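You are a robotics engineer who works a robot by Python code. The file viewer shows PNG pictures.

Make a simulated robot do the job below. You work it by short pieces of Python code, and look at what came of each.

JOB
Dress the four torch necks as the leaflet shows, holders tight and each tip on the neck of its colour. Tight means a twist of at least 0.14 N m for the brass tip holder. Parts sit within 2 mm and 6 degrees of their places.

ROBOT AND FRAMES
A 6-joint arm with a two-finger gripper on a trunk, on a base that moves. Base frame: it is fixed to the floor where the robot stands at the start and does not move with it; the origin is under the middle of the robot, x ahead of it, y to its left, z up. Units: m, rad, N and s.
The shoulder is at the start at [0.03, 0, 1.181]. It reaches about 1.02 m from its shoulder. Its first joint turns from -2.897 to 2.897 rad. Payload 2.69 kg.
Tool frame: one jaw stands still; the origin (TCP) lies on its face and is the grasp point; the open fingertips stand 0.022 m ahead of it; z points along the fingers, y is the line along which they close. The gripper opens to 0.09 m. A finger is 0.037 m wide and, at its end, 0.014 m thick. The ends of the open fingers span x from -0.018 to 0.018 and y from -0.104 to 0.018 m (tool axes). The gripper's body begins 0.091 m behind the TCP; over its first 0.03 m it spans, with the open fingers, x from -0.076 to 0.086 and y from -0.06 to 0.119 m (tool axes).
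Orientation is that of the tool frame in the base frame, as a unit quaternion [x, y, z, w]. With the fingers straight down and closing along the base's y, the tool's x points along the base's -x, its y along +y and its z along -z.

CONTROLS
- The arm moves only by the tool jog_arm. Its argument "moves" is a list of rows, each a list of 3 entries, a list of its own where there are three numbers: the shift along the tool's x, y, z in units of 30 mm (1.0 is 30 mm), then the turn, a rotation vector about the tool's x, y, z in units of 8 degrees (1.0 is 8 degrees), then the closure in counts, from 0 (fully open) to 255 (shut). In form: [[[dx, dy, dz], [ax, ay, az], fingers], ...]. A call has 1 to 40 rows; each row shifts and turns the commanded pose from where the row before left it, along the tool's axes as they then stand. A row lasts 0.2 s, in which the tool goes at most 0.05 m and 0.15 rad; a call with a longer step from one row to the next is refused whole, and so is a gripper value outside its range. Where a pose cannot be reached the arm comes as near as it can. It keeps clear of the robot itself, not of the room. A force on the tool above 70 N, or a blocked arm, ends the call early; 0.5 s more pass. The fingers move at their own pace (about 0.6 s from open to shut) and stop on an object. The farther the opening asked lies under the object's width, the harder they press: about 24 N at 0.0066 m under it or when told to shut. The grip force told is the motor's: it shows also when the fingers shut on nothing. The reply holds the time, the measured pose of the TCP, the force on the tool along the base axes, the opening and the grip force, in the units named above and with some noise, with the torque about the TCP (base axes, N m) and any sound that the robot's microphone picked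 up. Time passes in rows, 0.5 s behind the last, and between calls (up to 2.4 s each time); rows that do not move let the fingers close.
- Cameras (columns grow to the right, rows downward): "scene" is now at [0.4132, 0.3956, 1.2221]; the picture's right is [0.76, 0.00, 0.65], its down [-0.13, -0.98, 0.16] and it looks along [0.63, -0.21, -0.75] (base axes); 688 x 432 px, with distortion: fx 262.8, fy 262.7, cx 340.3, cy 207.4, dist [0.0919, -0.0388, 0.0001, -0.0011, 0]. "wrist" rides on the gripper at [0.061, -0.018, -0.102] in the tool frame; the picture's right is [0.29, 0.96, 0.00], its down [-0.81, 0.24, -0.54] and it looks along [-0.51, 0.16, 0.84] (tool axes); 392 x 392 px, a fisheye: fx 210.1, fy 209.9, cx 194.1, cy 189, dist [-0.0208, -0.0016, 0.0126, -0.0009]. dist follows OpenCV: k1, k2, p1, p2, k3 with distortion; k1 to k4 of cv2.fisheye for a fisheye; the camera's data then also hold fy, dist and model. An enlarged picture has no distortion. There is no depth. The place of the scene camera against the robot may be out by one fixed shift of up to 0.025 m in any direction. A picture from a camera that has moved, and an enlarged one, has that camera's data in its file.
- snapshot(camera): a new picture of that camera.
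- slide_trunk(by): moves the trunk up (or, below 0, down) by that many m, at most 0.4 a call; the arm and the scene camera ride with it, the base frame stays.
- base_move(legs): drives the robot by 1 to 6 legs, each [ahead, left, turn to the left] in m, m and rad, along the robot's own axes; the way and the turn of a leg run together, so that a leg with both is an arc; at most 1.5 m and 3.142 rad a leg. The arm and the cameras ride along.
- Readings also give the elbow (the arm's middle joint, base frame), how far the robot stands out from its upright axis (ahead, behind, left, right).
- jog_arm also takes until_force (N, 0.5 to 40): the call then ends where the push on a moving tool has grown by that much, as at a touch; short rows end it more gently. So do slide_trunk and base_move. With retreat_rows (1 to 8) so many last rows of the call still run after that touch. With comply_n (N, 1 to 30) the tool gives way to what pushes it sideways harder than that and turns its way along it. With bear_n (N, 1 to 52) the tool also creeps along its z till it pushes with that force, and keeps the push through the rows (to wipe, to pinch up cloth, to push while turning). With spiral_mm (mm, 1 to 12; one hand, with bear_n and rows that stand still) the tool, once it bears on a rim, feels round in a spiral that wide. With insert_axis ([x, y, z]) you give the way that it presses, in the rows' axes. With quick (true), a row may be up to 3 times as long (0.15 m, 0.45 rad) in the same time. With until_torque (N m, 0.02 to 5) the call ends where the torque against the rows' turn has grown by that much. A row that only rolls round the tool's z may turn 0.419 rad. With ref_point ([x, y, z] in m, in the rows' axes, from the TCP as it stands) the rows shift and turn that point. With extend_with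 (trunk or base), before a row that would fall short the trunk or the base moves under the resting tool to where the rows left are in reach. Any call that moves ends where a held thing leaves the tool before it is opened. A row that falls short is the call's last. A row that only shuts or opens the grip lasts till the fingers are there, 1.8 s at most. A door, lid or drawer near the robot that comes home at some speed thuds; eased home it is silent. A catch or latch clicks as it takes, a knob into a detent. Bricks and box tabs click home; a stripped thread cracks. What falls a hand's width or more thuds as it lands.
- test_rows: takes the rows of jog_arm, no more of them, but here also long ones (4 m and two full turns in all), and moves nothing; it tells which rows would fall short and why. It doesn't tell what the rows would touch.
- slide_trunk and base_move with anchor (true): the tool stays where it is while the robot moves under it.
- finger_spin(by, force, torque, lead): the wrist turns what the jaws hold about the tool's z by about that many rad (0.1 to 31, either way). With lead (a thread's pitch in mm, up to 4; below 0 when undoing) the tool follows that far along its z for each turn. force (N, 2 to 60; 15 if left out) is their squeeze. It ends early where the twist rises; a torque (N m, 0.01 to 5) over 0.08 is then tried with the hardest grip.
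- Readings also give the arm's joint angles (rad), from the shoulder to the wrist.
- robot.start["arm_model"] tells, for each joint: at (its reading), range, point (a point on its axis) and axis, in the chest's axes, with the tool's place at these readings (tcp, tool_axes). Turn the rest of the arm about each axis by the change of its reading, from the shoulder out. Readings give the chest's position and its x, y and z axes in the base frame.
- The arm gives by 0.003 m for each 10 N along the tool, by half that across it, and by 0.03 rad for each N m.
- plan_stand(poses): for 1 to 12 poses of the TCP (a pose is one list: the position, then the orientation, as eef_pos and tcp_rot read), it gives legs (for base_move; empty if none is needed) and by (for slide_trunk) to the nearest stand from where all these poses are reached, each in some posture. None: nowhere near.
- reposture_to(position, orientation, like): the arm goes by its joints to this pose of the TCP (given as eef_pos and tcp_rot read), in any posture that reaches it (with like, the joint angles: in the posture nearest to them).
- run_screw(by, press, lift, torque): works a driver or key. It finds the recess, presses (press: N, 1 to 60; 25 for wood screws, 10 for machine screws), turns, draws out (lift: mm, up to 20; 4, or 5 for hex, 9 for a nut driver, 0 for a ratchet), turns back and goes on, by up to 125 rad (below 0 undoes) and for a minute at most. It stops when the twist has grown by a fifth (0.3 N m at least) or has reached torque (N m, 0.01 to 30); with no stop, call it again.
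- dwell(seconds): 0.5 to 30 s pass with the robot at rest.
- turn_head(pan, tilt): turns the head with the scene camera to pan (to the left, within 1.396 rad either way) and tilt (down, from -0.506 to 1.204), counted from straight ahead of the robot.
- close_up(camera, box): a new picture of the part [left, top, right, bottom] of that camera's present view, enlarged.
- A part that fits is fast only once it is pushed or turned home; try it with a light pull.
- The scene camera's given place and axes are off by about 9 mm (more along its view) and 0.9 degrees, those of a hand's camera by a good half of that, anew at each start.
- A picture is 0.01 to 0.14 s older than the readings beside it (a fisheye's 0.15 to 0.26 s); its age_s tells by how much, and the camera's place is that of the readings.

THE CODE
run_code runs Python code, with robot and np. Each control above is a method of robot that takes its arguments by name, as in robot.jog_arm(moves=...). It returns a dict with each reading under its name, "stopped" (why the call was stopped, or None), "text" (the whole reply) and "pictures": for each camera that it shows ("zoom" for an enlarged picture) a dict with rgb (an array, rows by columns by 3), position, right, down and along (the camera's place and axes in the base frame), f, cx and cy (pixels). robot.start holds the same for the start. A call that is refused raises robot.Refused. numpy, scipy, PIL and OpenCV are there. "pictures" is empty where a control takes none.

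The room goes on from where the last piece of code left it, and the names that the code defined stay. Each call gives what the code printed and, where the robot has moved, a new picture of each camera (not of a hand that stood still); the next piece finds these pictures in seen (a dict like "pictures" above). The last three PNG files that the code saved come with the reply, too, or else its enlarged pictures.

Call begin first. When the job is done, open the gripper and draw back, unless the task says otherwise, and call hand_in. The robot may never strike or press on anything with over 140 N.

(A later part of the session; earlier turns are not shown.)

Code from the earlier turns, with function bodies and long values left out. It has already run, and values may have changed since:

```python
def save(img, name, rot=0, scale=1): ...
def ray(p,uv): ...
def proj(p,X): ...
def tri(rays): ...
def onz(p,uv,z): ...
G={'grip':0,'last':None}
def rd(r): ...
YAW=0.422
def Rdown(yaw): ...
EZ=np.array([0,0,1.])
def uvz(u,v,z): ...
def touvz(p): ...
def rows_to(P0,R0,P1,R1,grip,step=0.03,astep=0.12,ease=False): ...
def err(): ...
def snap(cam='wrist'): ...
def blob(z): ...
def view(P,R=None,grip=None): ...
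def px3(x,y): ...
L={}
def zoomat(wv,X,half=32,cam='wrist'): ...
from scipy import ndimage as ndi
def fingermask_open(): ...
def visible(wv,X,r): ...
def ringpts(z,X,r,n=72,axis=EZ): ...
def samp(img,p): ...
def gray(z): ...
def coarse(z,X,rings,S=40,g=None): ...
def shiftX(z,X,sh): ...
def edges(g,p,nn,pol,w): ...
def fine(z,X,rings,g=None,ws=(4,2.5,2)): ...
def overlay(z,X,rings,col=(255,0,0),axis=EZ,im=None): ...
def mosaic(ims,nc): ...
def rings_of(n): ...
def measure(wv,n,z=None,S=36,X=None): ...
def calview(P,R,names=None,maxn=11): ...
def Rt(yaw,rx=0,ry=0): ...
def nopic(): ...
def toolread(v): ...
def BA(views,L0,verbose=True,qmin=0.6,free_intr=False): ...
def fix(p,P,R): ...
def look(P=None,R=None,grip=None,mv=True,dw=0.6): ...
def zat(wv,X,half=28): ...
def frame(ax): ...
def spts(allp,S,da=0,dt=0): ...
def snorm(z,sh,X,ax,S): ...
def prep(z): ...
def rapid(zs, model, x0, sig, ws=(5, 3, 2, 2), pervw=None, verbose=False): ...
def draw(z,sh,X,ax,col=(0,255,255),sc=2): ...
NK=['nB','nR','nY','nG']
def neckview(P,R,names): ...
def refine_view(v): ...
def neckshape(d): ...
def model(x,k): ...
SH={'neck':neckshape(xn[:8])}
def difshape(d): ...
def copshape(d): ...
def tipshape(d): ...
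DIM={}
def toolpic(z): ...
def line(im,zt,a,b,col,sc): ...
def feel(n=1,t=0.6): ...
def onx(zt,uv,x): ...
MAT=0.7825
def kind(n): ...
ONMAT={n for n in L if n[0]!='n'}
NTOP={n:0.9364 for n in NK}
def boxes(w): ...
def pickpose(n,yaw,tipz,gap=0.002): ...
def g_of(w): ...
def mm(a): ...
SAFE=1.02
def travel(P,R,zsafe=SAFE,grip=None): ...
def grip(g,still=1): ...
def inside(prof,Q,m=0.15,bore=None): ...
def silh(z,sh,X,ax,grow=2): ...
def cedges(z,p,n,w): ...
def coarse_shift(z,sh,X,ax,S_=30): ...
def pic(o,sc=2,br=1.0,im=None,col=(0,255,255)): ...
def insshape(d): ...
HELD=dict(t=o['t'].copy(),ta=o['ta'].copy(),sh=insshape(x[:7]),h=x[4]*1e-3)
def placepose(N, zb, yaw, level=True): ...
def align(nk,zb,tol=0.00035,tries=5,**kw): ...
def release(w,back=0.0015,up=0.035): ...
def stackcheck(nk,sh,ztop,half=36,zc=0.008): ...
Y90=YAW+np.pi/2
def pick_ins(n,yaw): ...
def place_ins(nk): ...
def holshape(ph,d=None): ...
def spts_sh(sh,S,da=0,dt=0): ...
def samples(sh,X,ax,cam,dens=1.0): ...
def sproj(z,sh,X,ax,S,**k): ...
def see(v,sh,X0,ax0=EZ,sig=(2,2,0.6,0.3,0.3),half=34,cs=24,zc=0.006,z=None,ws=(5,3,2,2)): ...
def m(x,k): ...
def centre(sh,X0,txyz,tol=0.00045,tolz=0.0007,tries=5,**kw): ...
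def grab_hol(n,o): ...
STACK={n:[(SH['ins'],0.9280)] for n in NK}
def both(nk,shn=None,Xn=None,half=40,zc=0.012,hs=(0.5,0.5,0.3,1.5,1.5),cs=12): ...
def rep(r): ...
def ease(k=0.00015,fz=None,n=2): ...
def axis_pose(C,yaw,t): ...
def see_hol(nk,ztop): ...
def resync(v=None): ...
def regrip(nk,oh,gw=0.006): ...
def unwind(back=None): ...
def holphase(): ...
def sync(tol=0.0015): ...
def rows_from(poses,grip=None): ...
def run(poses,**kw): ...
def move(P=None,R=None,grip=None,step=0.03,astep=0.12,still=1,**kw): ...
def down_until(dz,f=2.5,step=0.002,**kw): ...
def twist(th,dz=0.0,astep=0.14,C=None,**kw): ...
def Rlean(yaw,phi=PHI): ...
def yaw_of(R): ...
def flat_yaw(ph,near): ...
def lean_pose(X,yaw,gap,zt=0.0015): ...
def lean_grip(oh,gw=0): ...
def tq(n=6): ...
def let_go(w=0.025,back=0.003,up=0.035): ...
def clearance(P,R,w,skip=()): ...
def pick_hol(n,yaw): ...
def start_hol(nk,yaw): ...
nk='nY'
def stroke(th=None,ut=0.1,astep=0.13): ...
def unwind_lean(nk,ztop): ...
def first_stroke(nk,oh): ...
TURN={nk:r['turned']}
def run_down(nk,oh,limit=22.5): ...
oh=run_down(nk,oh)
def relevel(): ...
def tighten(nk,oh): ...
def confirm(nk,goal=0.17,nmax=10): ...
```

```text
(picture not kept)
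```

```python
def travel(P,R,zsafe=SAFE,grip=None):
    P=np.array(P,float)
    if G['P'][2]<zsafe-1e-4: move([*G['P'][:2],zsafe],step=0.025,still=0)
    j=G['last']['joint angles']; y0=yaw_of(G['R']); y0+=2*np.pi*np.round((-j[6]-j[0]-y0)/2/np.pi); y1=yaw_of(R)
    if y1<-2.6: y1+=2*np.pi
    top=np.r_[P[:2],max(zsafe,P[2])]
    if abs(y1-y0)>2.6: move((G['P']+top)/2,Rdown((y0+y1)/2),grip=grip,step=0.035,astep=0.14,still=0)
    move(top,R,grip=grip,step=0.035,astep=0.14,still=0)
    return move(P,R,step=0.025)
let_go(); sync(); v,oh,on=see_hol(nk,0.9536); NTOP[nk]=0.954
o=pick_hol('holB',YAW+np.deg2rad(85)); save(pic(o,1,1.3),'a.png')
```

```text
holder t [ -0.25 -14.7   35.25] top-neck [ 0.12  0.01 16.85] abs z 953.38 tilt% [-1.1  0.3] q 0.79 0.98 ph 0.57
clear (np.float64(0.0045), 'dif3', 3)
  above [ -0.51 -14.09  31.9 ] 0.82 [ 0.67 -0.31 -0.45] flat off 0.0
  centre [-0.19 -8.71  1.19] q 0.7 F [-0.51, 0.06, -0.21]
  centre [ 1.   -6.93  0.9 ] q 0.68 F [-0.1, -0.11, 0.29]
  centre [-0.25 -6.01  0.83] q 0.67 F [0.18, -0.15, 0.19]
  grip 0.012 13.6 [-0.5, 0.5, 0.8]
  held [-0.55 -5.22  1.13] [ 0.0035  0.1738 -0.9848] 0.74 0.012
at 1013 s; pictures: scene, wrist, a.png
```

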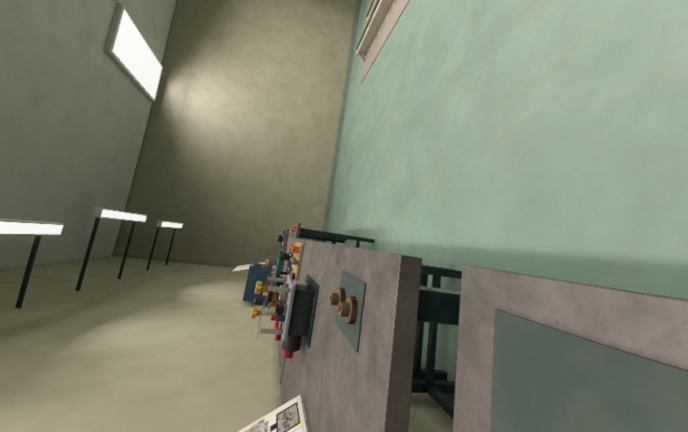

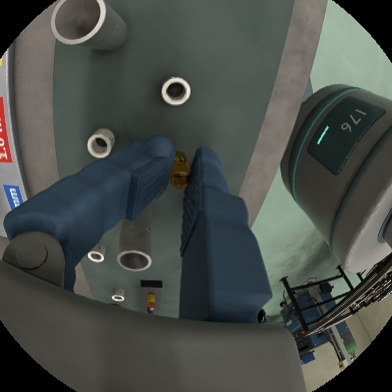

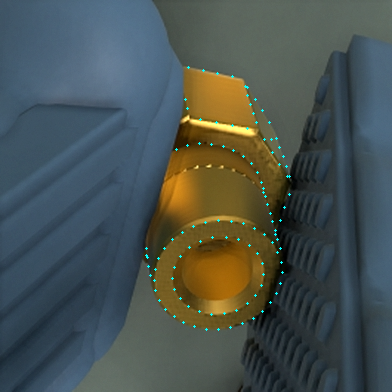

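```python
nk='nR'; v,oh,on,e=start_hol(nk,2.9); save(pic(on,im=pic(oh,1,1.2),sc=1,col=(255,0,255)),'a.png')
assert 0.002<e[2]<0.004 and np.hypot(*e[:2])<0.0008
r,fz=first_stroke(nk,oh); TURN[nk]=r['turned']
if fz<-1.5: v,oh,on=unwind_lean(nk,0.9582)
```

```text
j [-0.452, 0.52, 0.0, 1.496, -0.147, 1.234, -2.393]
  align e [-0.17 -0.24] bottom z 942.92 q 0.77 0.98 tilt [-0.1 -0.1] F [-0.06, -0.24, 0.05]
  align e [-0.56  0.32] bottom z 938.88 q 0.75 0.95 tilt [-0.3 -0.3] F [0.04, 0.04, -0.42]
  align e [0.31 0.15] bottom z 937.86 q 0.77 0.96 tilt [-0.3 -0.1] F [-0.11, 0.19, -0.14]
  down True [-0.4, -1.8, -1.2] bottom z 933.36
  t [-0.35 -5.27  1.31] ax [0.001 0.002 1.   ] e [0.22 0.1  3.15] [-1.02, -2.0, -1.58]
   None turned 5.14 z 0.9612 F [1.9, -1.5, 1.3] T [-0.05, -0.04, 0.03] w 0.0116 12.9 j7 2.806 []
  pull [ 1.57 -1.83  2.02] [ 3.55 -0.39 -0.57]
at 1038 s; pictures: scene, wrist, a.png
```

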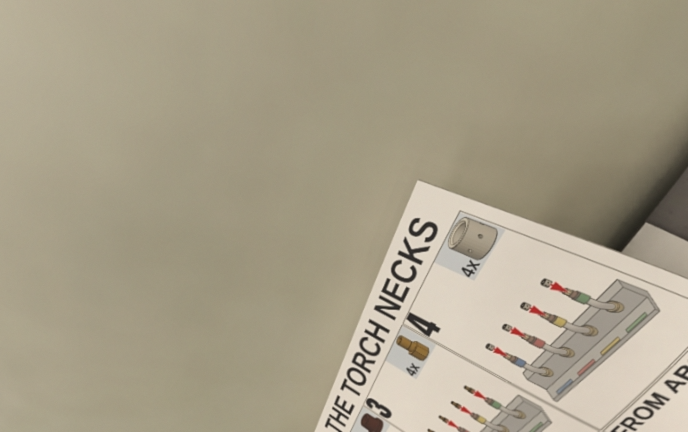

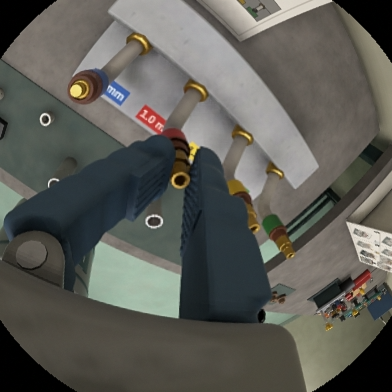

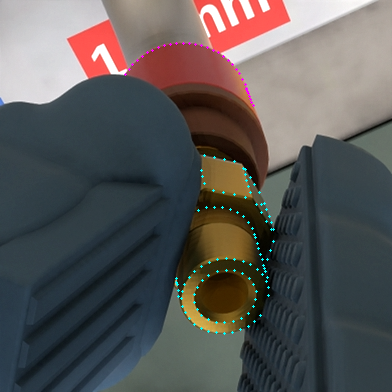

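```python
def pull_test(d=0.003):
    p,f0,t=feel(1); move(G['P']+[0,0,d],step=0.001); p,f,t=feel(1); move(G['P']-[0,0,d-0.0005],step=0.001); print('  pull',f0,f); return f[2]
def first_stroke(nk,oh):
    HELD.update(t=oh['t'].copy(),ta=G['R'].T@EZ)
    move(G['P']-[0,0,0.001]); r=stroke(); assert not r['stopped']
    return r,pull_test(0.0026)
fz=pull_test()
if fz<-2:
    v,oh,on=unwind_lean(nk,0.9582); oh=run_down(nk,oh); print(TURN)
nopic()
```

```text
pull [ 3.52 -0.25  1.75] [ 3.9   0.47 -5.08]
  holder t [  0.18 -10.01   1.27] top-neck [-0.48 -0.25 20.78] abs z 957.18 tilt% [-0.3 -0.2] q 0.74 0.96 ph 0.51
  centre [-0.22 -5.84  1.85] q 0.68 F [0.43, -0.06, 0.03]
  grip 0.0117 14.3 F [-0.3  3.6  0.3] -> [1.32, 2.22, 0.92] t [-0.37 -5.4   2.65] cmd err [-0.51  0.35  0.68]
   None turned 5.48 z 0.9611 F [2.5, 2.7, 0.4] T [-0.04, -0.08, 0.04] w 0.0117 14.1 j7 2.772 []
  holder t [  0.69 -10.07   1.15] top-neck [-0.28 -0.11 20.47] abs z 956.95 tilt% [-0.4 -0.1] q 0.75 0.92 ph 0.55
  centre [-0.25 -6.81  1.37] q 0.75 F [0.07, -0.19, -0.1]
  centre [ 0.03 -5.83  1.07] q 0.72 F [0.15, -0.22, 0.48]
  grip 0.0122 13.4 F [1.7 1.8 0. ] -> [2.01, 2.33, -0.37] t [-0.09 -5.47  1.25] cmd err [-0.58 -0.37  0.56]
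   None turned 5.49 z 0.9589 F [0.4, 1.3, 1.7] T [-0.03, -0.07, 0.01] w 0.0115 13.7 j7 2.765 []
  holder t [  0.23 -10.13   2.18] top-neck [-0.21 -0.12 19.04] abs z 955.52 tilt% [-0.3 -0.1] q 0.76 0.98 ph 0.55
  centre [ 0.05 -6.89  1.42] q 0.76 F [0.22, -0.01, -0.07]
  centre [-0.23 -6.53  0.9 ] q 0.7 F [0.12, -0.3, 0.26]
  centre [-0.03 -5.77  0.73] q 0.67 F [0.86, -1.09, 1.02]
  grip 0.0124 13.4 F [-1.2 -1.   1.4] -> [-1.42, -0.44, 1.3] t [-0.58 -5.37  1.39] cmd err [0.61 0.39 1.06]
   None turned 5.49 z 0.957 F [1.8, 2.0, 1.7] T [0.01, -0.12, -0.02] w 0.0117 13.5 j7 2.77 []
  holder t [  0.78 -10.14   1.91] top-neck [-0.12 -0.11 18.05] abs z 954.52 tilt% [-0.2 -0.1] q 0.76 0.91 ph 0.56
{'nY': np.float64(25.446749999999994), 'nR': 21.6}
at 1136 s; pictures: scene, wrist, a.png
```

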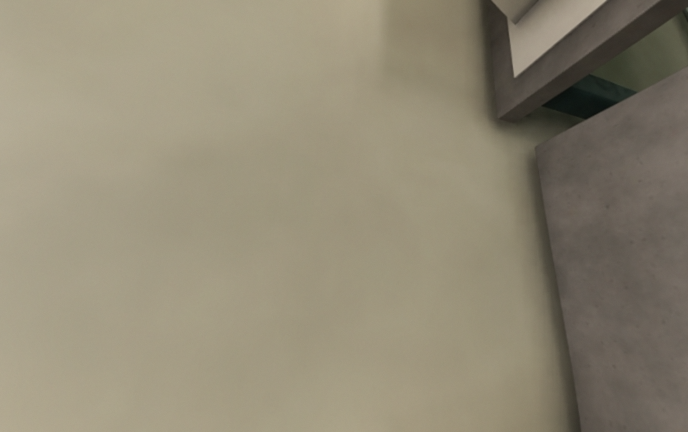

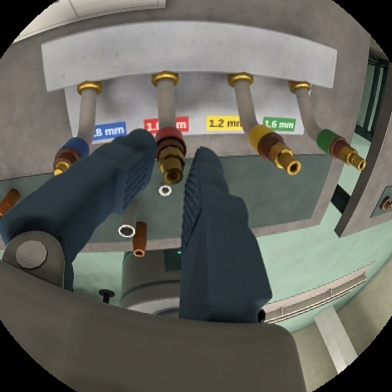

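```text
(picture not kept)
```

```python
ok=tighten(nk,oh); print(ok,TURN)
if ok: confirm(nk)
nopic()
```

```text
centre [-0.11 -6.25  0.98] q 0.7 F [-0.35, 0.25, 0.22]
  grip 0.0114 23.8 F [-0.6  3.2  0.2] -> [-0.25, 3.29, 0.31] t [-0.2  -5.34  1.48] cmd err [-0.9   0.39  1.77]
   None turned 2.0 z 0.9551 F [-0.4, 3.9, -0.1] T [0.01, 0.04, 0.07] w 0.0114 23.7 j7 -0.962 []
   stopped in row 30: the torque grew by the amount asked; the commanded pose is now the measured one turned 1.44 z 0.9568 F [-0.9, -0.2, -0.1] T [0.06, -0.05, -0.05] w 0.0114 24.0 j7 0.4 []
  seat at 25.041 (np.float64(0.24893158313294284), array([-0.06, -5.28,  1.88]), np.float64(-0.148181904822147))
  rest (-0.026, array([-0.4, -1.6,  1.2]))
   stopped in row 7: the torque grew by the amount asked; the commanded pose is now the measured one turned 0.07 z 0.9568 F [-0.4, -0.7, 1.1] T [0.07, -0.04, -0.01] w 0.0114 23.8 j7 0.464 []
   0.15 (np.float64(0.12666753629944538), array([-0.19, -5.27,  1.98]), np.float64(-0.21303906175203918))
  rest (-0.011, array([-0.7, -1.3,  1.2]))
   stopped in row 23: the torque grew by the amount asked; the commanded pose is now the measured one turned 0.26 z 0.9563 F [-0.3, 0.8, 1.3] T [0.07, -0.04, 0.0] w 0.0114 23.6 j7 0.737 []
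   0.2 (np.float64(0.0033325479136932577), array([-0.03, -5.24,  1.79]), np.float64(-0.4697360383723047))
True {'nY': np.float64(25.446749999999994), 'nR': np.float64(25.3655)}
  standing torque [np.float64(0.204), np.float64(0.195), np.float64(0.071), np.float64(0.19), np.float64(0.128), np.float64(0.136), np.float64(0.116), np.float64(0.126), np.float64(0.106), np.float64(0.165)] 25.615499999999987 (np.float64(-0.08198123090082987), array([-0.13, -5.46,  2.33]), np.float64(-0.7121059070212151))
at 1182 s; pictures: scene, wrist, a.png
```

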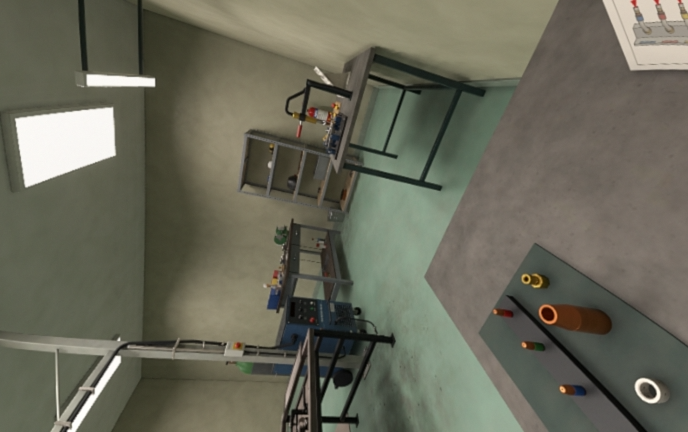

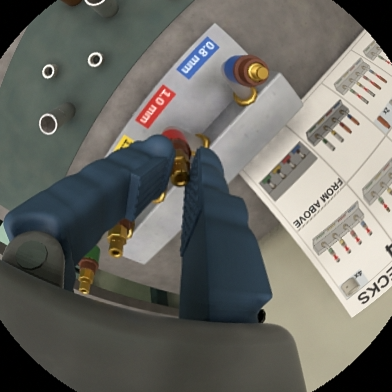

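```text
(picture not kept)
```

```python
let_go(); sync(); v,oh,on=see_hol(nk,0.9536); NTOP[nk]=0.954
n='holA'
P,R=lean_pose(L[n],Y90,0.003); travel(P+[0,0,0.06],R,grip=g_of(0.04),zsafe=1.01); v=sync()
o=see(v,SH['hol'],L[n],half=28,zc=0.013,cs=40); print(mm(o['X']-L[n]),o['q'],o['sh']['ph']); save(pic(o,1,1.3),'a.png')
```

```text
sync [-0.57 -0.03  1.67]
  holder t [ -0.16 -13.73  36.98] top-neck [ 0.   -0.05 17.45] abs z 953.87 tilt% [-0.2 -0.3] q 0.73 1.0 ph -0.07
[ 0.39 -1.25 -0.49] 0.8127839755771626 0.05565648604884741
at 1196 s; pictures: scene, wrist, a.png
```

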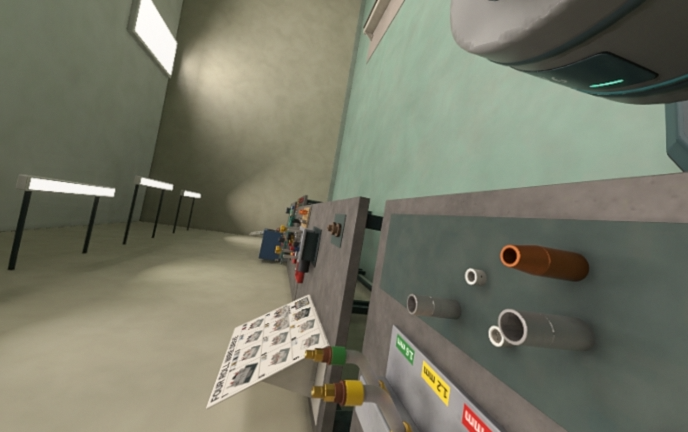

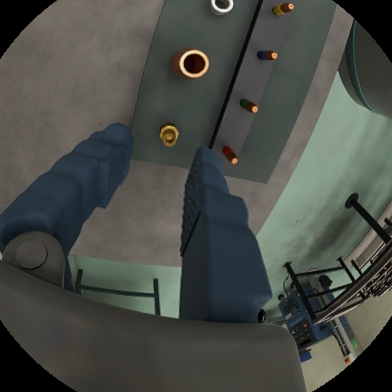

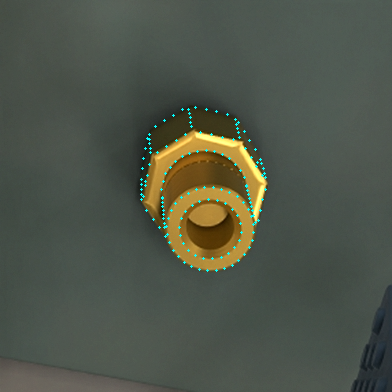

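```python
L[n]=np.r_[o['X'][:2],0.808]
o=pick_hol(n,flat_yaw(o['sh']['ph'],Y90)); a=pic(o,1,1.3); save(a,'a.png')
assert o['q']>0.55 and abs(o['t'][2]-0.0015)<0.0015 and abs(o['ta'][1]-0.175)<0.04
nk='nB'; v,oh,on,e=start_hol(nk,3.05); save(np.hstack([a,pic(on,im=pic(oh,1,1.2),sc=1,col=(255,0,255))]),'a.png')
assert 0.002<e[2]<0.004 and np.hypot(*e[:2])<0.0008
r,fz=first_stroke(nk,oh); TURN[nk]=r['turned']
```

```text
clear (np.float64(0.0227), 'tR', 0)
  sync [-1.54  0.64 -0.08]
  above [  1.2  -14.89  31.02] 0.81 [ 0.08  0.2  -0.12] flat off -0.01
  centre [-0.5  -8.93  1.9 ] q 0.72 F [-0.04, 0.16, 0.24]
  centre [ 0.37 -6.68  2.38] q 0.65 F [0.26, 0.0, 0.73]
  grip 0.0117 14.0 [-1.0, 0.6, 1.5]
  held [ 0.24 -5.04  2.61] [ 0.0062  0.19   -0.9818] 0.75 0.0117
  j [-0.606, 0.532, 0.0, 1.477, -0.157, 1.248, -2.386]
  align e [ 0.12 -0.19] bottom z 940.91 q 0.7 1.0 tilt [-0.4 -0.3] F [0.5, 0.2, -0.54]
  align e [-0.33  0.23] bottom z 939.12 q 0.7 1.0 tilt [-0.5 -0.4] F [0.33, -0.61, -0.26]
  align e [-0.33  0.24] bottom z 939.11 q 0.71 1.0 tilt [-0.4 -0.4] F [-0.08, -0.23, -0.33]
  align e [-0.32  0.24] bottom z 939.11 q 0.69 0.97 tilt [-0.5 -0.4] F [0.17, -0.04, -0.19]
  down True [-0.7, -1.5, -0.6] bottom z 934.61
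  t [ 0.49 -5.08  2.8 ] ax [ 0.019 -0.01   1.   ] e [-0.04 -0.28  1.68] [-0.04, -1.74, -0.29]
Traceback (most recent call last):
  File "code87", line 6, in <module>
    assert 0.002<e[2]<0.004 and np.hypot(*e[:2])<0.0008
           ^^^^^^^^^^^^^^^^^^^^^^^^^^^^^^^^^^^^^^^^^^^^
AssertionError
at 1224 s; pictures: scene, wrist, a.png
```

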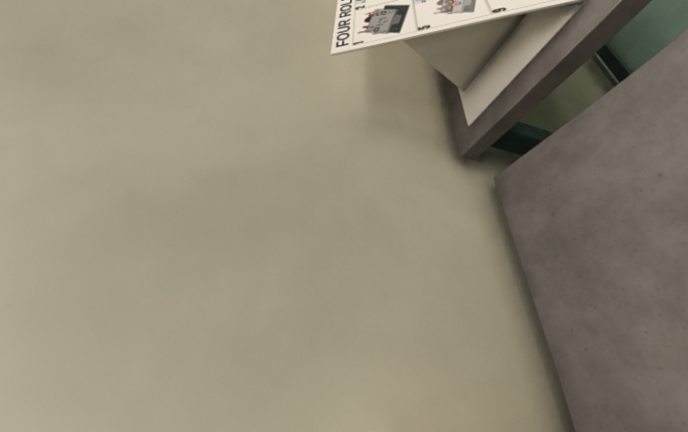

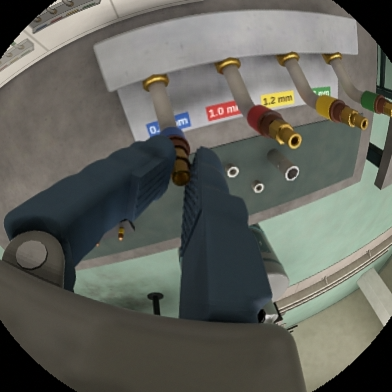

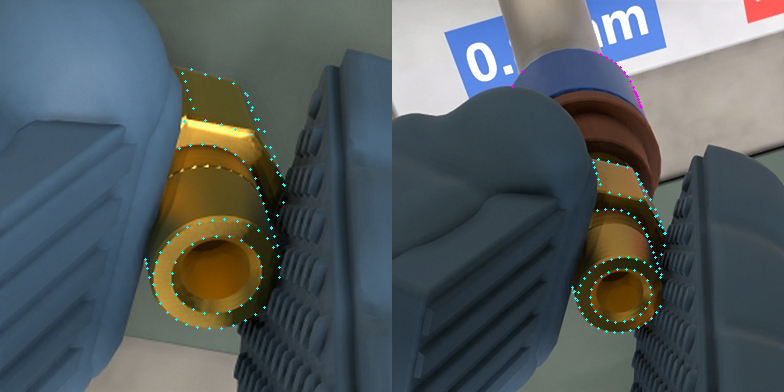

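```python
f=ease(k=0.00025,n=1); print(f)
move(G['P']-[0,0,0.0015],step=0.001)
v,oh,on,e=both(nk,zc=0.002); print('  t',mm(oh['t']),'ax',oh['ax'].round(3),'e',mm(e),G['last']['mean force'],mm(v['P']),mm(oh['X']))
nopic()
```

```text
[-0.29 -2.24  0.14]
  t [ 0.44 -5.25  2.75] ax [0.001 0.003 1.   ] e [2.35 1.61 2.19] [0.78, 0.11, -1.23] [725.19 281.21 963.93] [726.07 285.79 960.24]
at 1227 s; pictures: scene, wrist, a.png
```

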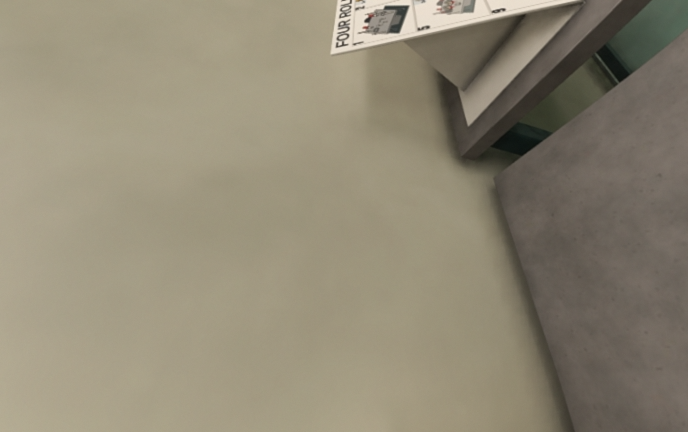

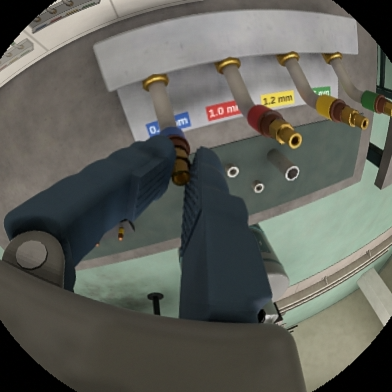

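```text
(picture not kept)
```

```python
z=on['z']; im=ndi.gaussian_filter(z['rgb'].astype(float),(1.5,1.5,0))
for nm,(x,y) in [('finger',(80,150)),('finger',(150,110)),('finger',(350,250)),('finger',(310,230)),('finger',(60,330)),('sleeve',(150,70)),('sleeve',(190,65)),('sleeve',(230,85))]:
    c=im[y,x]; print(nm,c.round(0),'g/r',round(c[1]/c[0],2),'b/g',round(c[2]/c[1],2))
def prep(z):
    if '_sm' not in z:
        im=np.sqrt(z['rgb'].astype(float)/255)*255
        z['_sm']=[ndi.gaussian_filter(im[...,c],0.9) for c in range(3)]
        r,g,b=[ndi.gaussian_filter(z['rgb'][...,c].astype(float),1.2) for c in range(3)]
        fm=(b>r*1.3)&(g>r*1.15)&(b>g*1.08)&(b/np.maximum(g,1)<g/np.maximum(r,1)+0.07)&(b<g*1.45)
        z['_fm']=ndi.binary_dilation(ndi.binary_opening(ndi.binary_closing(fm,iterations=2),iterations=3),iterations=2)
    return z['_sm']
v,oh,on,e=both(nk,zc=0.002); print('  t',mm(oh['t']),'ax',oh['ax'].round(3),'e',mm(e),on['q'])
save(np.hstack([pic(on,im=pic(oh,1,1.2),sc=1,col=(255,0,255)),np.repeat(on['z']['_fm'][...,None],3,2).astype(np.uint8)*255]),'a.png')
assert np.hypot(*e[:2])<0.0008
r,fz=first_stroke(nk,oh); TURN[nk]=r['turned']
```

```text
finger [45. 56. 62.] g/r 1.25 b/g 1.1
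finger [47. 60. 68.] g/r 1.27 b/g 1.13
finger [50. 59. 66.] g/r 1.2 b/g 1.11
finger [37. 46. 51.] g/r 1.25 b/g 1.12
finger [22. 29. 34.] g/r 1.34 b/g 1.17
sleeve [54. 68. 98.] g/r 1.26 b/g 1.44
sleeve [ 56.  70. 101.] g/r 1.24 b/g 1.45
sleeve [ 81.  90. 116.] g/r 1.1 b/g 1.29
  t [ 0.44 -5.25  2.73] ax [0.001 0.002 1.   ] e [-0.11 -0.05  2.18] 1.0
   None turned 5.13 z 0.9616 F [-1.4, 1.2, 4.0] T [0.01, -0.02, 0.04] w 0.0107 13.7 j7 2.8 []
  pull [-1.02 -0.49  3.87] [-1.59  0.91 -4.55]
at 1240 s; pictures: scene, wrist, a.png
```

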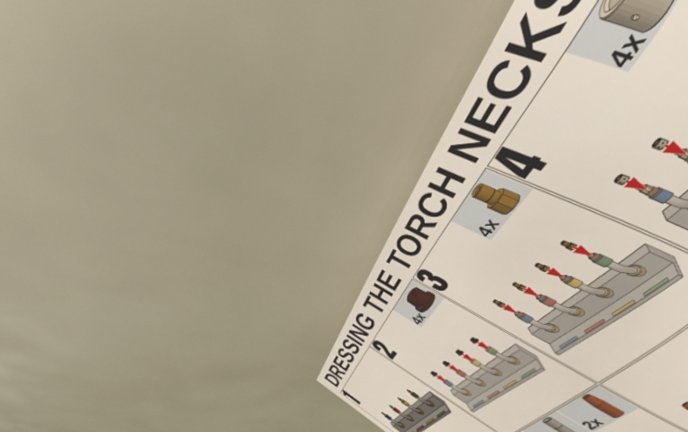

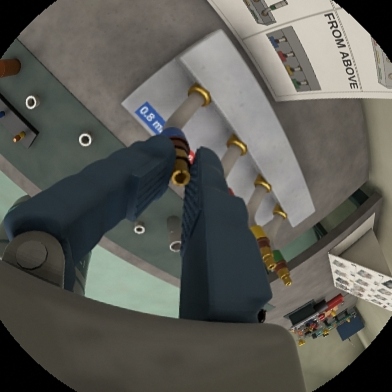

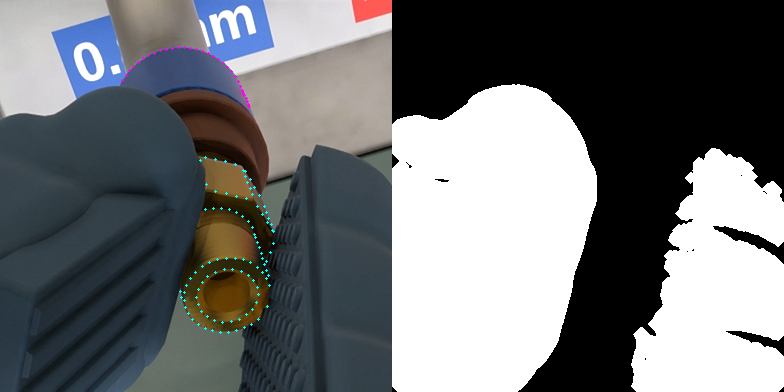

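```python
v,oh,on=unwind_lean(nk,0.9582); oh=run_down(nk,oh); print(TURN); nopic()
```

```text
holder t [ -0.37 -10.11   1.8 ] top-neck [-0.24 -0.23 21.52] abs z 958.05 tilt% [-0.3 -0.1] q 0.74 0.93 ph -0.11
  centre [ 0.32 -6.25  0.8 ] q 0.75 F [0.26, 0.0, 0.16]
  grip 0.0122 13.6 F [-2.   0.8  0.8] -> [-1.97, -0.04, 1.13] t [ 0.17 -5.54  1.08] cmd err [-0.36  1.44 -0.47]
   None turned 5.5 z 0.9586 F [-1.0, 2.6, 0.0] T [0.01, -0.07, -0.03] w 0.0122 13.8 j7 2.77 []
  holder t [ -0.39 -10.47   1.26] top-neck [-0.26 -0.14 20.27] abs z 956.76 tilt% [-0.3 -0.1] q 0.76 0.96 ph 0.68
  centre [-0.21 -6.69  1.07] q 0.76 F [-0.11, 0.0, 0.29]
  centre [-0.11 -5.92  1.8 ] q 0.74 F [0.28, -0.32, 0.09]
  grip 0.0121 13.9 F [0.5 2.8 1. ] -> [-1.79, 0.13, 0.76] t [-0.11 -5.52  1.85] cmd err [ 0.85  0.31 -0.38]
   None turned 5.49 z 0.9585 F [0.5, 2.7, -0.6] T [-0.02, -0.1, -0.01] w 0.0117 13.1 j7 2.768 []
  holder t [  0.52 -10.06   1.57] top-neck [-0.32 -0.18 18.94] abs z 955.46 tilt% [-0.4 -0.1] q 0.76 0.96 ph -0.09
  centre [-0.24 -6.76  1.12] q 0.73 F [-0.18, -0.12, 0.15]
  centre [-0.09 -6.    1.78] q 0.77 F [-0.09, -0.24, -0.24]
  grip 0.0121 13.6 F [0.4 2.  1.4] -> [0.69, 2.68, 1.07] t [-0.23 -5.48  1.83] cmd err [0.31 0.16 0.31]
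   None turned 5.5 z 0.9572 F [2.1, 1.8, 0.4] T [0.02, -0.1, 0.0] w 0.0112 14.0 j7 2.772 []
  holder t [ -0.16 -10.6    1.09] top-neck [-0.1  -0.09 18.06] abs z 954.51 tilt% [-0.3 -0.1] q 0.75 0.92 ph -0.1
{'nY': np.float64(25.446749999999994), 'nR': np.float64(25.615499999999987), 'nB': 21.611}
at 1332 s; pictures: scene, wrist, a.png
```

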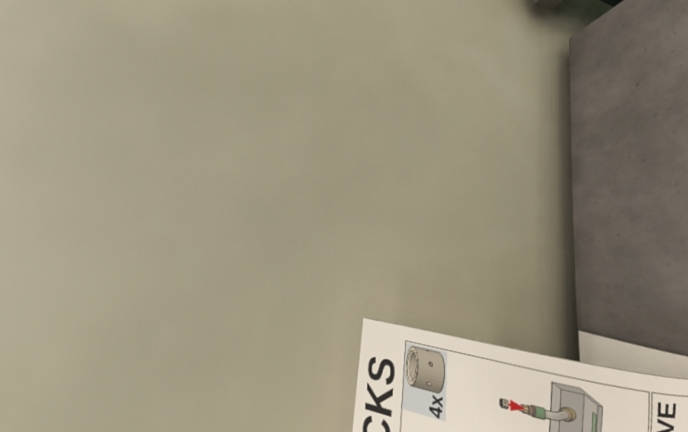

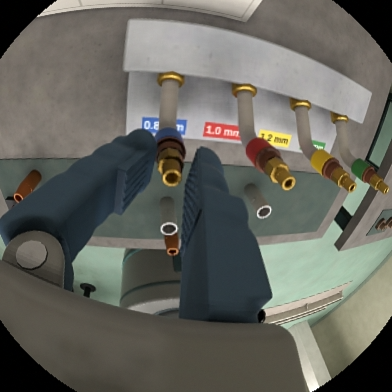

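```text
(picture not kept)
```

```python
ok=tighten(nk,oh); print(ok,TURN)
if ok: confirm(nk,goal=0.16,nmax=5)
nopic()
```

```text
centre [ 0.86 -6.41  1.21] q 0.77 F [0.03, -0.08, 0.29]
  centre [-0.59 -5.89  1.08] q 0.78 F [0.21, -0.88, 0.29]
  centre [-0.08 -6.48  1.51] q 0.77 F [-0.21, -0.16, -0.19]
  grip 0.0117 23.8 F [-2.1  1.  -0.3] -> [-2.48, 1.64, 0.12] t [ 0.11 -5.32  1.28] cmd err [0.53 1.19 0.28]
   None turned 2.0 z 0.9566 F [1.9, 2.7, -0.2] T [0.1, 0.07, 0.03] w 0.0117 23.8 j7 -0.953 []
   stopped in row 29: the torque grew by the amount asked; the commanded pose is now the measured one turned 1.4 z 0.9564 F [-1.8, 0.2, 0.7] T [0.1, -0.07, -0.01] w 0.0117 23.7 j7 0.361 []
  seat at 25.009 (np.float64(0.4507862441261199), array([ 0.18, -5.25,  1.73]), np.float64(0.0339109765652149))
  rest (-0.012, array([-1. , -1.6,  1.3]))
   stopped in row 8: the torque grew by the amount asked; the commanded pose is now the measured one turned 0.08 z 0.9564 F [2.4, 0.0, 0.6] T [0.05, -0.1, 0.02] w 0.0117 23.5 j7 0.442 []
   0.15 (np.float64(0.3370477035147406), array([ 0.07, -5.21,  1.82]), np.float64(-0.04529852933680289))
  rest (0.003, array([2.7, 0.5, 0.1]))
   None turned 0.5 z 0.9566 F [0.2, 0.5, 1.3] T [0.14, -0.02, 0.1] w 0.0119 23.1 j7 0.986 []
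   0.2 (np.float64(0.08852541951515869), array([ 0.15, -5.58,  2.18]), np.float64(-0.5436305919063327))
False {'nY': np.float64(25.446749999999994), 'nR': np.float64(25.615499999999987), 'nB': np.float64(25.58875)}
at 1379 s; pictures: scene, wrist, a.png
```

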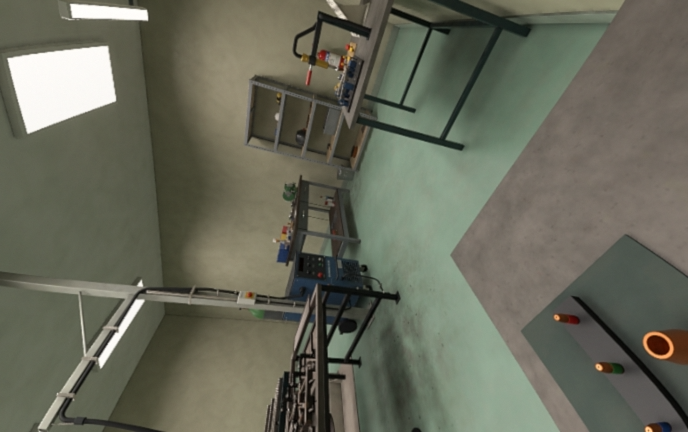

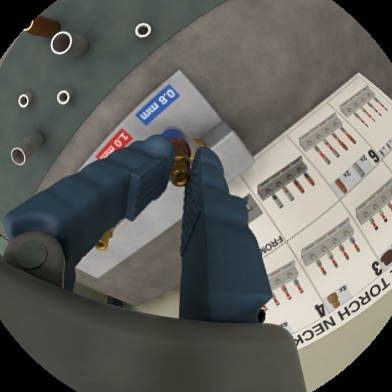

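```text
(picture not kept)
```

```python
def reseat_grip(nk):
    C=G['P']+G['R']@HELD['t']; grip(g_of(0.024)); yaw=yaw_of(G['R'])
    move(*lean_pose(C,yaw,0.0042),step=0.003,astep=0.04); v,oh,on=see_hol(nk,0.9536)
    off=(oh['sh']['ph']+np.pi/8-yaw_of(v['R'])+np.pi/8)%(np.pi/4)-np.pi/8
    twist(-off,0,C=G['P']+G['R']@oh['t']); v,oh,on=see_hol(nk,0.9536); return lean_grip(oh,gw=0)
reseat_grip(nk); print(holphase()); confirm(nk,goal=0.16,nmax=5); nopic()
```

```text
holder t [  0.37 -10.15   1.67] top-neck [ 0.11 -0.03 17.09] abs z 953.52 tilt% [-0.1  0.2] q 0.71 0.96 ph 0.09
  holder t [ -0.15 -10.15   2.4 ] top-neck [ 0.27 -0.   17.08] abs z 953.48 tilt% [0.3 0. ] q 0.76 0.98 ph 0.09
  centre [ 0.04 -6.65  0.86] q 0.69 F [0.11, 0.33, -0.37]
  centre [-0.06 -5.94  1.01] q 0.71 F [0.07, 0.31, -0.27]
  grip 0.0116 23.8 F [1.7 0.6 0. ] -> [2.21, 0.58, -0.03] t [-0.28 -5.41  1.2 ] cmd err [-0.72  0.43 -0.42]
(np.float64(0.09156240972843542), array([-0.32, -5.4 ,  1.25]), np.float64(-0.30258343917209607))
  standing torque [np.float64(0.065), np.float64(0.117), np.float64(0.167), np.float64(0.186), np.float64(0.151)] 25.713749999999994 (np.float64(0.06095896289756474), array([-0.46, -5.59,  1.51]), np.float64(-0.4238186187269322))
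at 1394 s; pictures: scene, wrist, a.png
```

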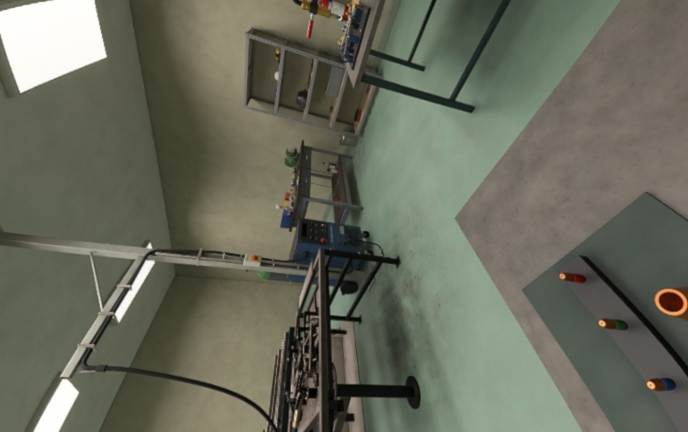

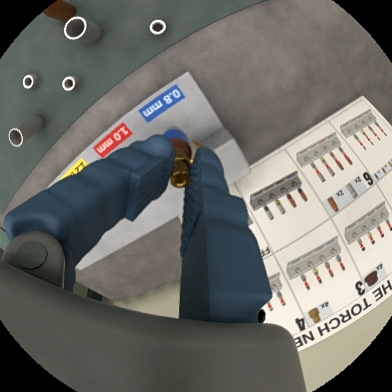

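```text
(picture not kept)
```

```python
let_go(); sync(); v,oh,on=see_hol(nk,0.9536); NTOP[nk]=0.954
HOLZ=0.9536
for n in ['dif4','dif3','dif2','dif1']:
    print(n,[(d,int(c[0]*1000),c[1],c[2]) for d in (-68,-45,-22,0,12,22,34,45,68,80,90,100,112,124,135) for c in [clearance(*pickpose(n,YAW+np.deg2rad(d),MAT+0.001),0.027,[n])] if c[0]>0.002])
nopic()
```

```text
holder t [  0.56 -14.52  35.49] top-neck [-0.   -0.05 17.51] abs z 953.91 tilt% [-0.2 -0.1] q 0.72 1.0 ph 0.06
dif4 [(-22, 20, 'dif3', 0), (0, 14, 'grey2', 4), (12, 5, 'grey2', 4), (100, 6, 'grey2', 4), (112, 9, 'dif3', 3), (124, 9, 'dif3', 3), (135, 9, 'dif3', 3)]
dif3 [(0, 7, 'grey2', 4), (12, 6, 'grey2', 4), (22, 3, 'grey2', 4), (34, 2, 'nR', 6), (45, 12, 'grey1', 1), (68, 15, 'grey1', 1), (80, 22, 'grey1', 1), (90, 21, 'dif4', 0), (100, 19, 'dif4', 0), (112, 21, 'dif4', 0), (124, 24, 'nR', 6), (135, 8, 'nR', 6)]
dif2 [(-22, 6, 'grey1', 4), (0, 2, 'nB', 6), (22, 15, 'nB', 6), (34, 12, 'cop2', 0), (45, 6, 'cop2', 1)]
dif1 [(-22, 11, 'cop1', 1), (0, 10, 'cop1', 1), (12, 7, 'cop1', 1), (22, 8, 'cop1', 1), (34, 11, 'tB', 1), (45, 14, 'tB', 1), (68, 11, 'tY', 0), (80, 6, 'tY', 1), (90, 7, 'tY', 1), (100, 8, 'tY', 1), (112, 8, 'tY', 1), (124, 7, 'tY', 1)]
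at 1399 s; pictures: scene, wrist, a.png
```

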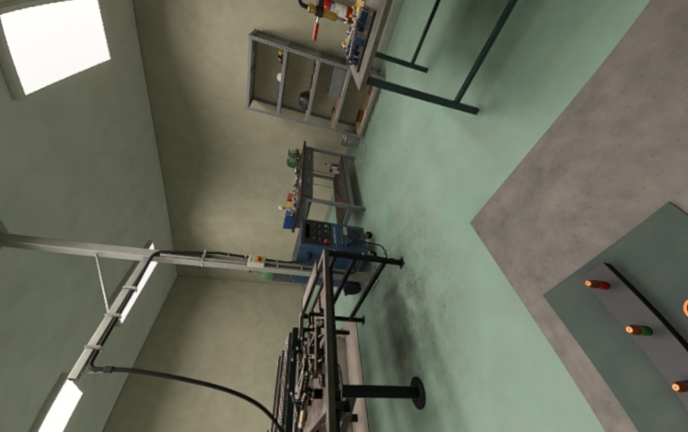

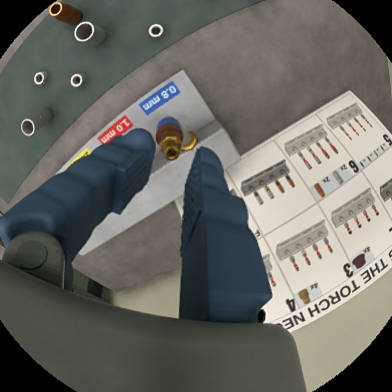

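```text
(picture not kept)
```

```python
n='dif3'; Pp,Rp=pickpose(n,Y90,MAT+0.001,gap=0.003)
travel(Pp+[0,0,0.022],Rp,grip=g_of(0.028),zsafe=1.02); v=sync()
def difshape(d):
    rt,r0,rc,rb,hc,h,hb=d
    return dict(prof=[(rt,0),(r0,-0.25),(r0,-h)],rings=[0,2],sides=[(1,2)],extra=[(rc,0),(rb,-hc),(rb,-hb)],bore=rb)
dd=[9.25,9.4,7.3,6.3,1.0,13.6,12.6]
o=see(v,difshape(dd),L[n],half=28); z=o['z']
def m(x,k): return difshape(x[:7]),o['X']+x[7:10]*1e-3,EZ
x,sd,q=rapid([z],m,np.r_[dd,0,0,0],[.15,.15,.4,.3,.5,.5,.7,1,1,0.3],ws=(6,4,3,2,2)); print(x.round(2),sd.round(2),q)
DIM['dif']=x[:7]; SH['dif']=difshape(x[:7]); o=see(v,SH['dif'],L[n],z=z); print(mm(o['t']),mm(o['X']-L[n]),o['q']); save(pic(o,2,1.0,col=(255,0,0)),'a.png')
```

```text
[ 9.34  9.34  7.16  6.34  0.77 13.52 13.02  0.05 -0.09  0.01] [0.03 0.04 0.04 0.07 0.32 0.18 0.23 0.06 0.11 0.29] 0.9181991202827888
[  0.64 -13.15  32.95] [ 0.01  0.29 -0.58] 0.9167335726817619
at 1408 s; pictures: scene, wrist, a.png
```

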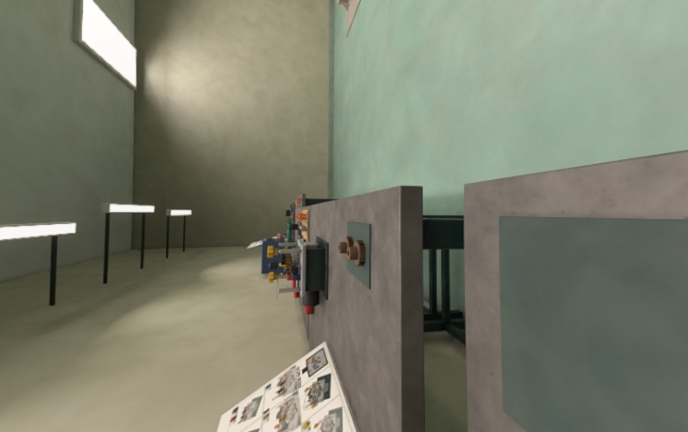

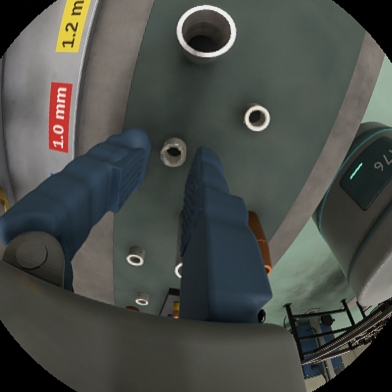

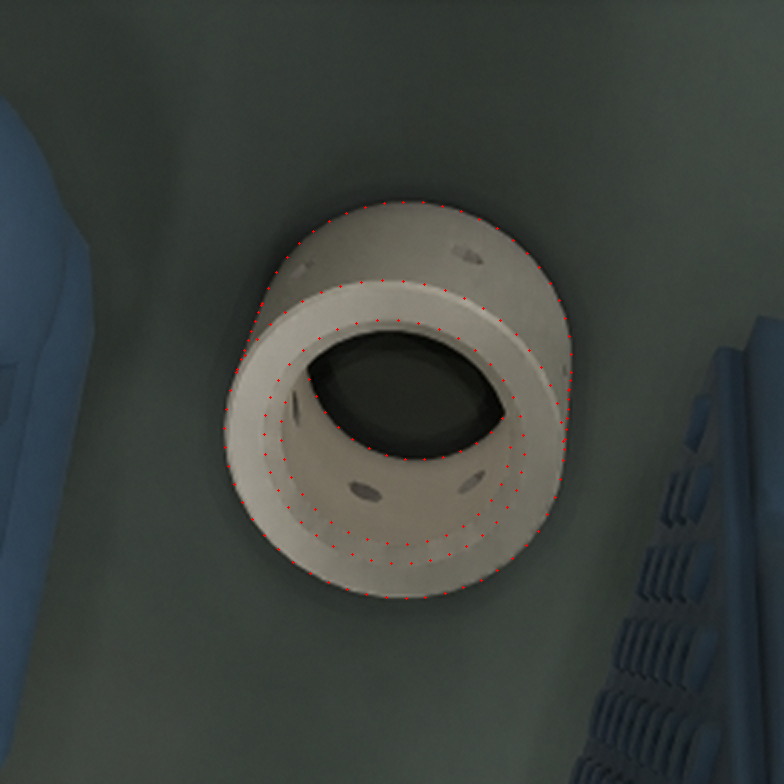

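```python
def pick_dif(n,yaw,there=False):
    Pp,Rp=pickpose(n,yaw,MAT+0.001,gap=0.003); print('clear',clearance(Pp,Rp,0.028,[n]))
    if not there: travel(Pp+[0,0,0.022],Rp,grip=g_of(0.028),zsafe=1.02)
    v=sync(); o=see(v,SH['dif'],L[n],half=28,cs=36); print('  above',mm(o['t']),round(o['q'],2),mm(o['X']-L[n])); assert np.linalg.norm(o['X']-L[n])<0.003 and o['q']>0.6
    r=move(G['P']+G['R']@(o['t']-[0,-0.0120,0.012]),step=0.004,still=0,until_force=3); assert not r['stopped']
    v,o=centre(SH['dif'],o['X'],np.array([0,-0.0100]),tol=0.0005,tries=4,half=28,cs=12)
    r=down_until(o['t'][2]-0.0085+0.003,2.0,0.001); print('  touch',bool(r['stopped']),mm(r['eef_pos'][2]-0.022-MAT))
    grip(g_of(0.0225)); r=grip(g_of(0.0135)); print('  grip',r['gripper_width'],r['grasp_force'],r['contact_force'])
    move(G['P']+[0,0,0.02],step=0.008)
    v=look(mv=False); o=see(v,SH['dif'],v['P']+v['R']@np.array([0.0,-0.0091,0.009]),sig=(1.5,1.5,1,5,5),half=28,cs=14); print('  held',mm(o['t']),o['ta'],round(o['q'],2),v['w'])
    ONMAT.discard(n); HELD.update(t=o['t'].copy(),ta=o['ta'].copy(),sh=SH['dif'],h=0.0135)
    return o
o=pick_dif(n,Y90,True); a=pic(o,1,1.0,col=(255,0,0))
for k in NK: STACK[k]=[(SH['ins'],0.9280),(dict(prof=[(6,0),(6,-14.2),(9,-14.21),(9,-26)]),HOLZ)]
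nk='nG'; P,R=placepose(L[nk],HOLZ+0.005,Y90); travel(P,R,zsafe=1.02); sync()
v,oh,on,e,hb=align(nk,HOLZ+0.002,zc=0.016,half=44,tol=0.0004,tries=4)
save(np.hstack([a,pic(on,im=pic(oh,1,1.0,col=(255,0,0)),sc=1,col=(255,0,255))]),'a.png',0,1.6)
```

```text
clear (np.float64(0.0205), 'dif4', 0)
  above [  0.64 -13.16  32.95] 0.91 [ 0.02  0.29 -0.58]
  centre [ -0.45 -11.4   11.72] q 0.89 F [-0.08, 0.19, 0.15]
  centre [  0.04 -10.3   11.09] q 0.86 F [0.23, -0.29, 0.05]
  touch True 0.7
  grip 0.0174 11.9 [0.6, -0.6, 2.9]
  held [-0.06 -8.78  8.13] [ 0.0061 -0.0006 -1.    ] 0.79 0.0174
  align e [0.92 0.77] bottom z 959.81 q 0.78 0.96 tilt [-0.5  0.5] F [0.28, -0.04, -0.14]
  align e [ 1.43 -5.76] bottom z 954.52 q 0.8 0.43 tilt [-0.5  0.5] F [-0.27, -0.01, 0.05]
Traceback (most recent call last):
  File "code95", line 17, in <module>
    v,oh,on,e,hb=align(nk,HOLZ+0.002,zc=0.016,half=44,tol=0.0004,tries=4)
                 ~~~~~^^^^^^^^^^^^^^^^^^^^^^^^^^^^^^^^^^^^^^^^^^^^^^^^^^^
  File "code43", line 8, in align
    assert np.hypot(*e[:2])<0.004
           ^^^^^^^^^^^^^^^^^^^^^^
AssertionError
at 1426 s; pictures: scene, wrist, 1811_zoom.png, 1819_zoom.png, 1823_zoom.png
```

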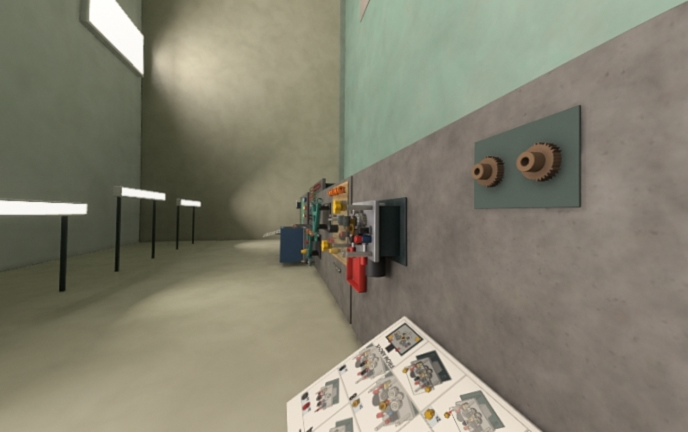

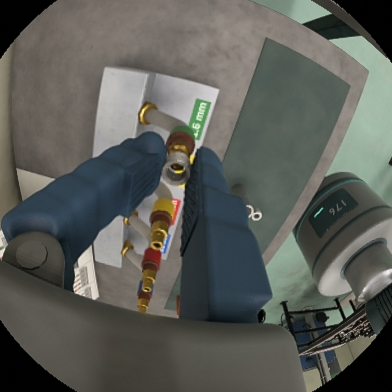

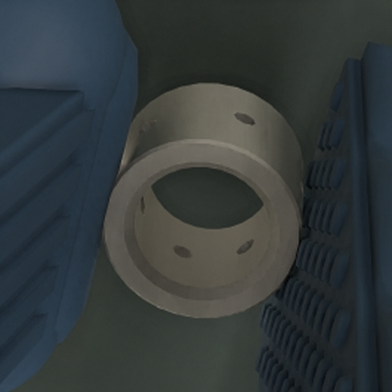

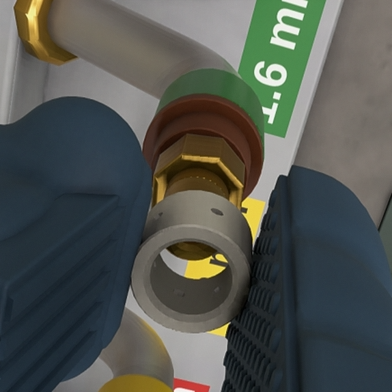

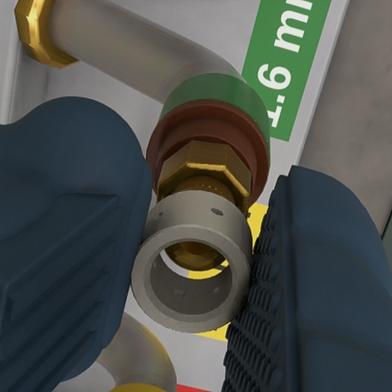

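```python
PHS={'nG':0.18,'nY':0.57,'nR':-0.07,'nB':0.06}
def stackshape(nk,ins=True):
    rt,ri,r0,h1,R8,h=DIM['hol8']; a=R8*0.924
    prof=[(rt,0),(r0,-0.25),(r0,-h1),(a,-h1-0.001),(a,-25.6),(9.42,-25.601),(9.67,-25.9),(9.67,-36.0),(12.38,-36.001),(12.38,-39.2),(12.4,-39.201),(12.4,-60.8)]
    return dict(prof=prof,rings=[0,2,3,11]+([5,7,8,9] if ins else []),sides=[(1,2),(10,11)],extra=[(ri,0)],poly=(3,4),ph=PHS[nk])
def see_stack(v,nk,z,occ=None,cs=12,shf=None):
    shf=shf or stackshape
    z2=dict(z); z2['_occ']=occ if occ is not None else False; X0=np.r_[L[nk][:2],HOLZ]
    s_,sc=coarse_shift(z2,shf(nk),X0,EZ,cs); o,d=ray(z2,proj(z2,X0)[0]+s_); X1=o+d*(X0[2]-o[2])/d[2]
    for ins,ws in ((True,(4,3)),(False,(2.5,2))):
        sh=shf(nk,ins)
        def m(x,k): a=np.array([x[3]*0.01,x[4]*0.01,1]); return sh,X1+x[:3]*1e-3,a/np.linalg.norm(a)
        x,sd,q=rapid([z2],m,np.zeros(5),(1.5,1.5,0.5,0.15,0.15),ws=ws); _,X,ax=m(x,0)
        if ins: o,d=ray(z2,proj(z2,X)[0]); X1=o+d*(X0[2]-o[2])/d[2]
    return dict(X=X,ax=ax,q=q,sd=sd,z=z2,sh=sh,t=v['R'].T@(X-v['P']))
def both2(nk,half=40,zc=0.010,hs=(0.5,0.5,0.3,1.5,1.5),shf=None):
    v=look(mv=False); Xh=v['P']+v['R']@HELD['t']; ah=v['R']@HELD['ta']
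    z=zat(v,Xh-ah*(HELD['h']+zc),half)
    oh=see(v,HELD['sh'],Xh,ah,sig=hs,z=z,cs=0,ws=(4,3,2,2))
    on=see_stack(v,nk,z,silh(z,HELD['sh'],oh['X'],oh['ax'],3),shf=shf)
    return v,oh,on,on['X']-(oh['X']-oh['ax']*HELD['h'])
def align2(nk,dzb,tol=0.0004,tries=5,**kw):
    # dzb: wanted height of the held part's bottom over the holder's top
    for i in range(tries):
        v,oh,on,e=both2(nk,**kw); dz=dzb+e[2]
        print('  align e',mm(e),'q',round(oh['q'],2),round(on['q'],2),'tilt',(oh['ax'][:2]*100).round(1),'map',mm((on['X']-L[nk])[:2]),'F',G['last']['mean force'])
        assert np.hypot(*e[:2])<0.004 and np.hypot(*(on['X']-L[nk])[:2])<0.003
        if (np.hypot(*e[:2])<tol and abs(dz)<0.0012) or i==tries-1: break
        move(G['P']+np.r_[e[:2]*(0.9 if i<2 else 0.8),dz if abs(dz)>0.0008 else 0],step=0.004)
    return v,oh,on,e
v,oh,on,e=align2(nk,0.002)
save(pic(on,im=pic(oh,2,1.1,col=(255,0,0)),sc=2,col=(0,255,255)),'a.png')
```

```text
align e [ 0.13 -0.24 -0.47] q 0.8 0.86 tilt [-0.4  0.5] map [-0.39  0.75] F [0.37, -0.4, -0.32]
  align e [ 0.92  0.19 -2.04] q 0.79 0.84 tilt [-0.4  0.6] map [ 0.09 -0.61] F [0.16, 0.3, 0.03]
  align e [-0.44 -0.01 -2.45] q 0.79 0.84 tilt [-0.4  0.5] map [ 0.38 -0.51] F [0.32, 0.06, -0.22]
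  align e [-0.59  0.08 -2.2 ] q 0.79 0.81 tilt [-0.5  0.5] map [ 0.43 -0.46] F [-0.03, -0.15, 0.19]
  align e [ 0.08  0.74 -2.46] q 0.79 0.85 tilt [-0.6  0.4] map [-0.22  0.74] F [0.23, 0.07, -0.11]
at 1432 s; pictures: scene, wrist, a.png
```

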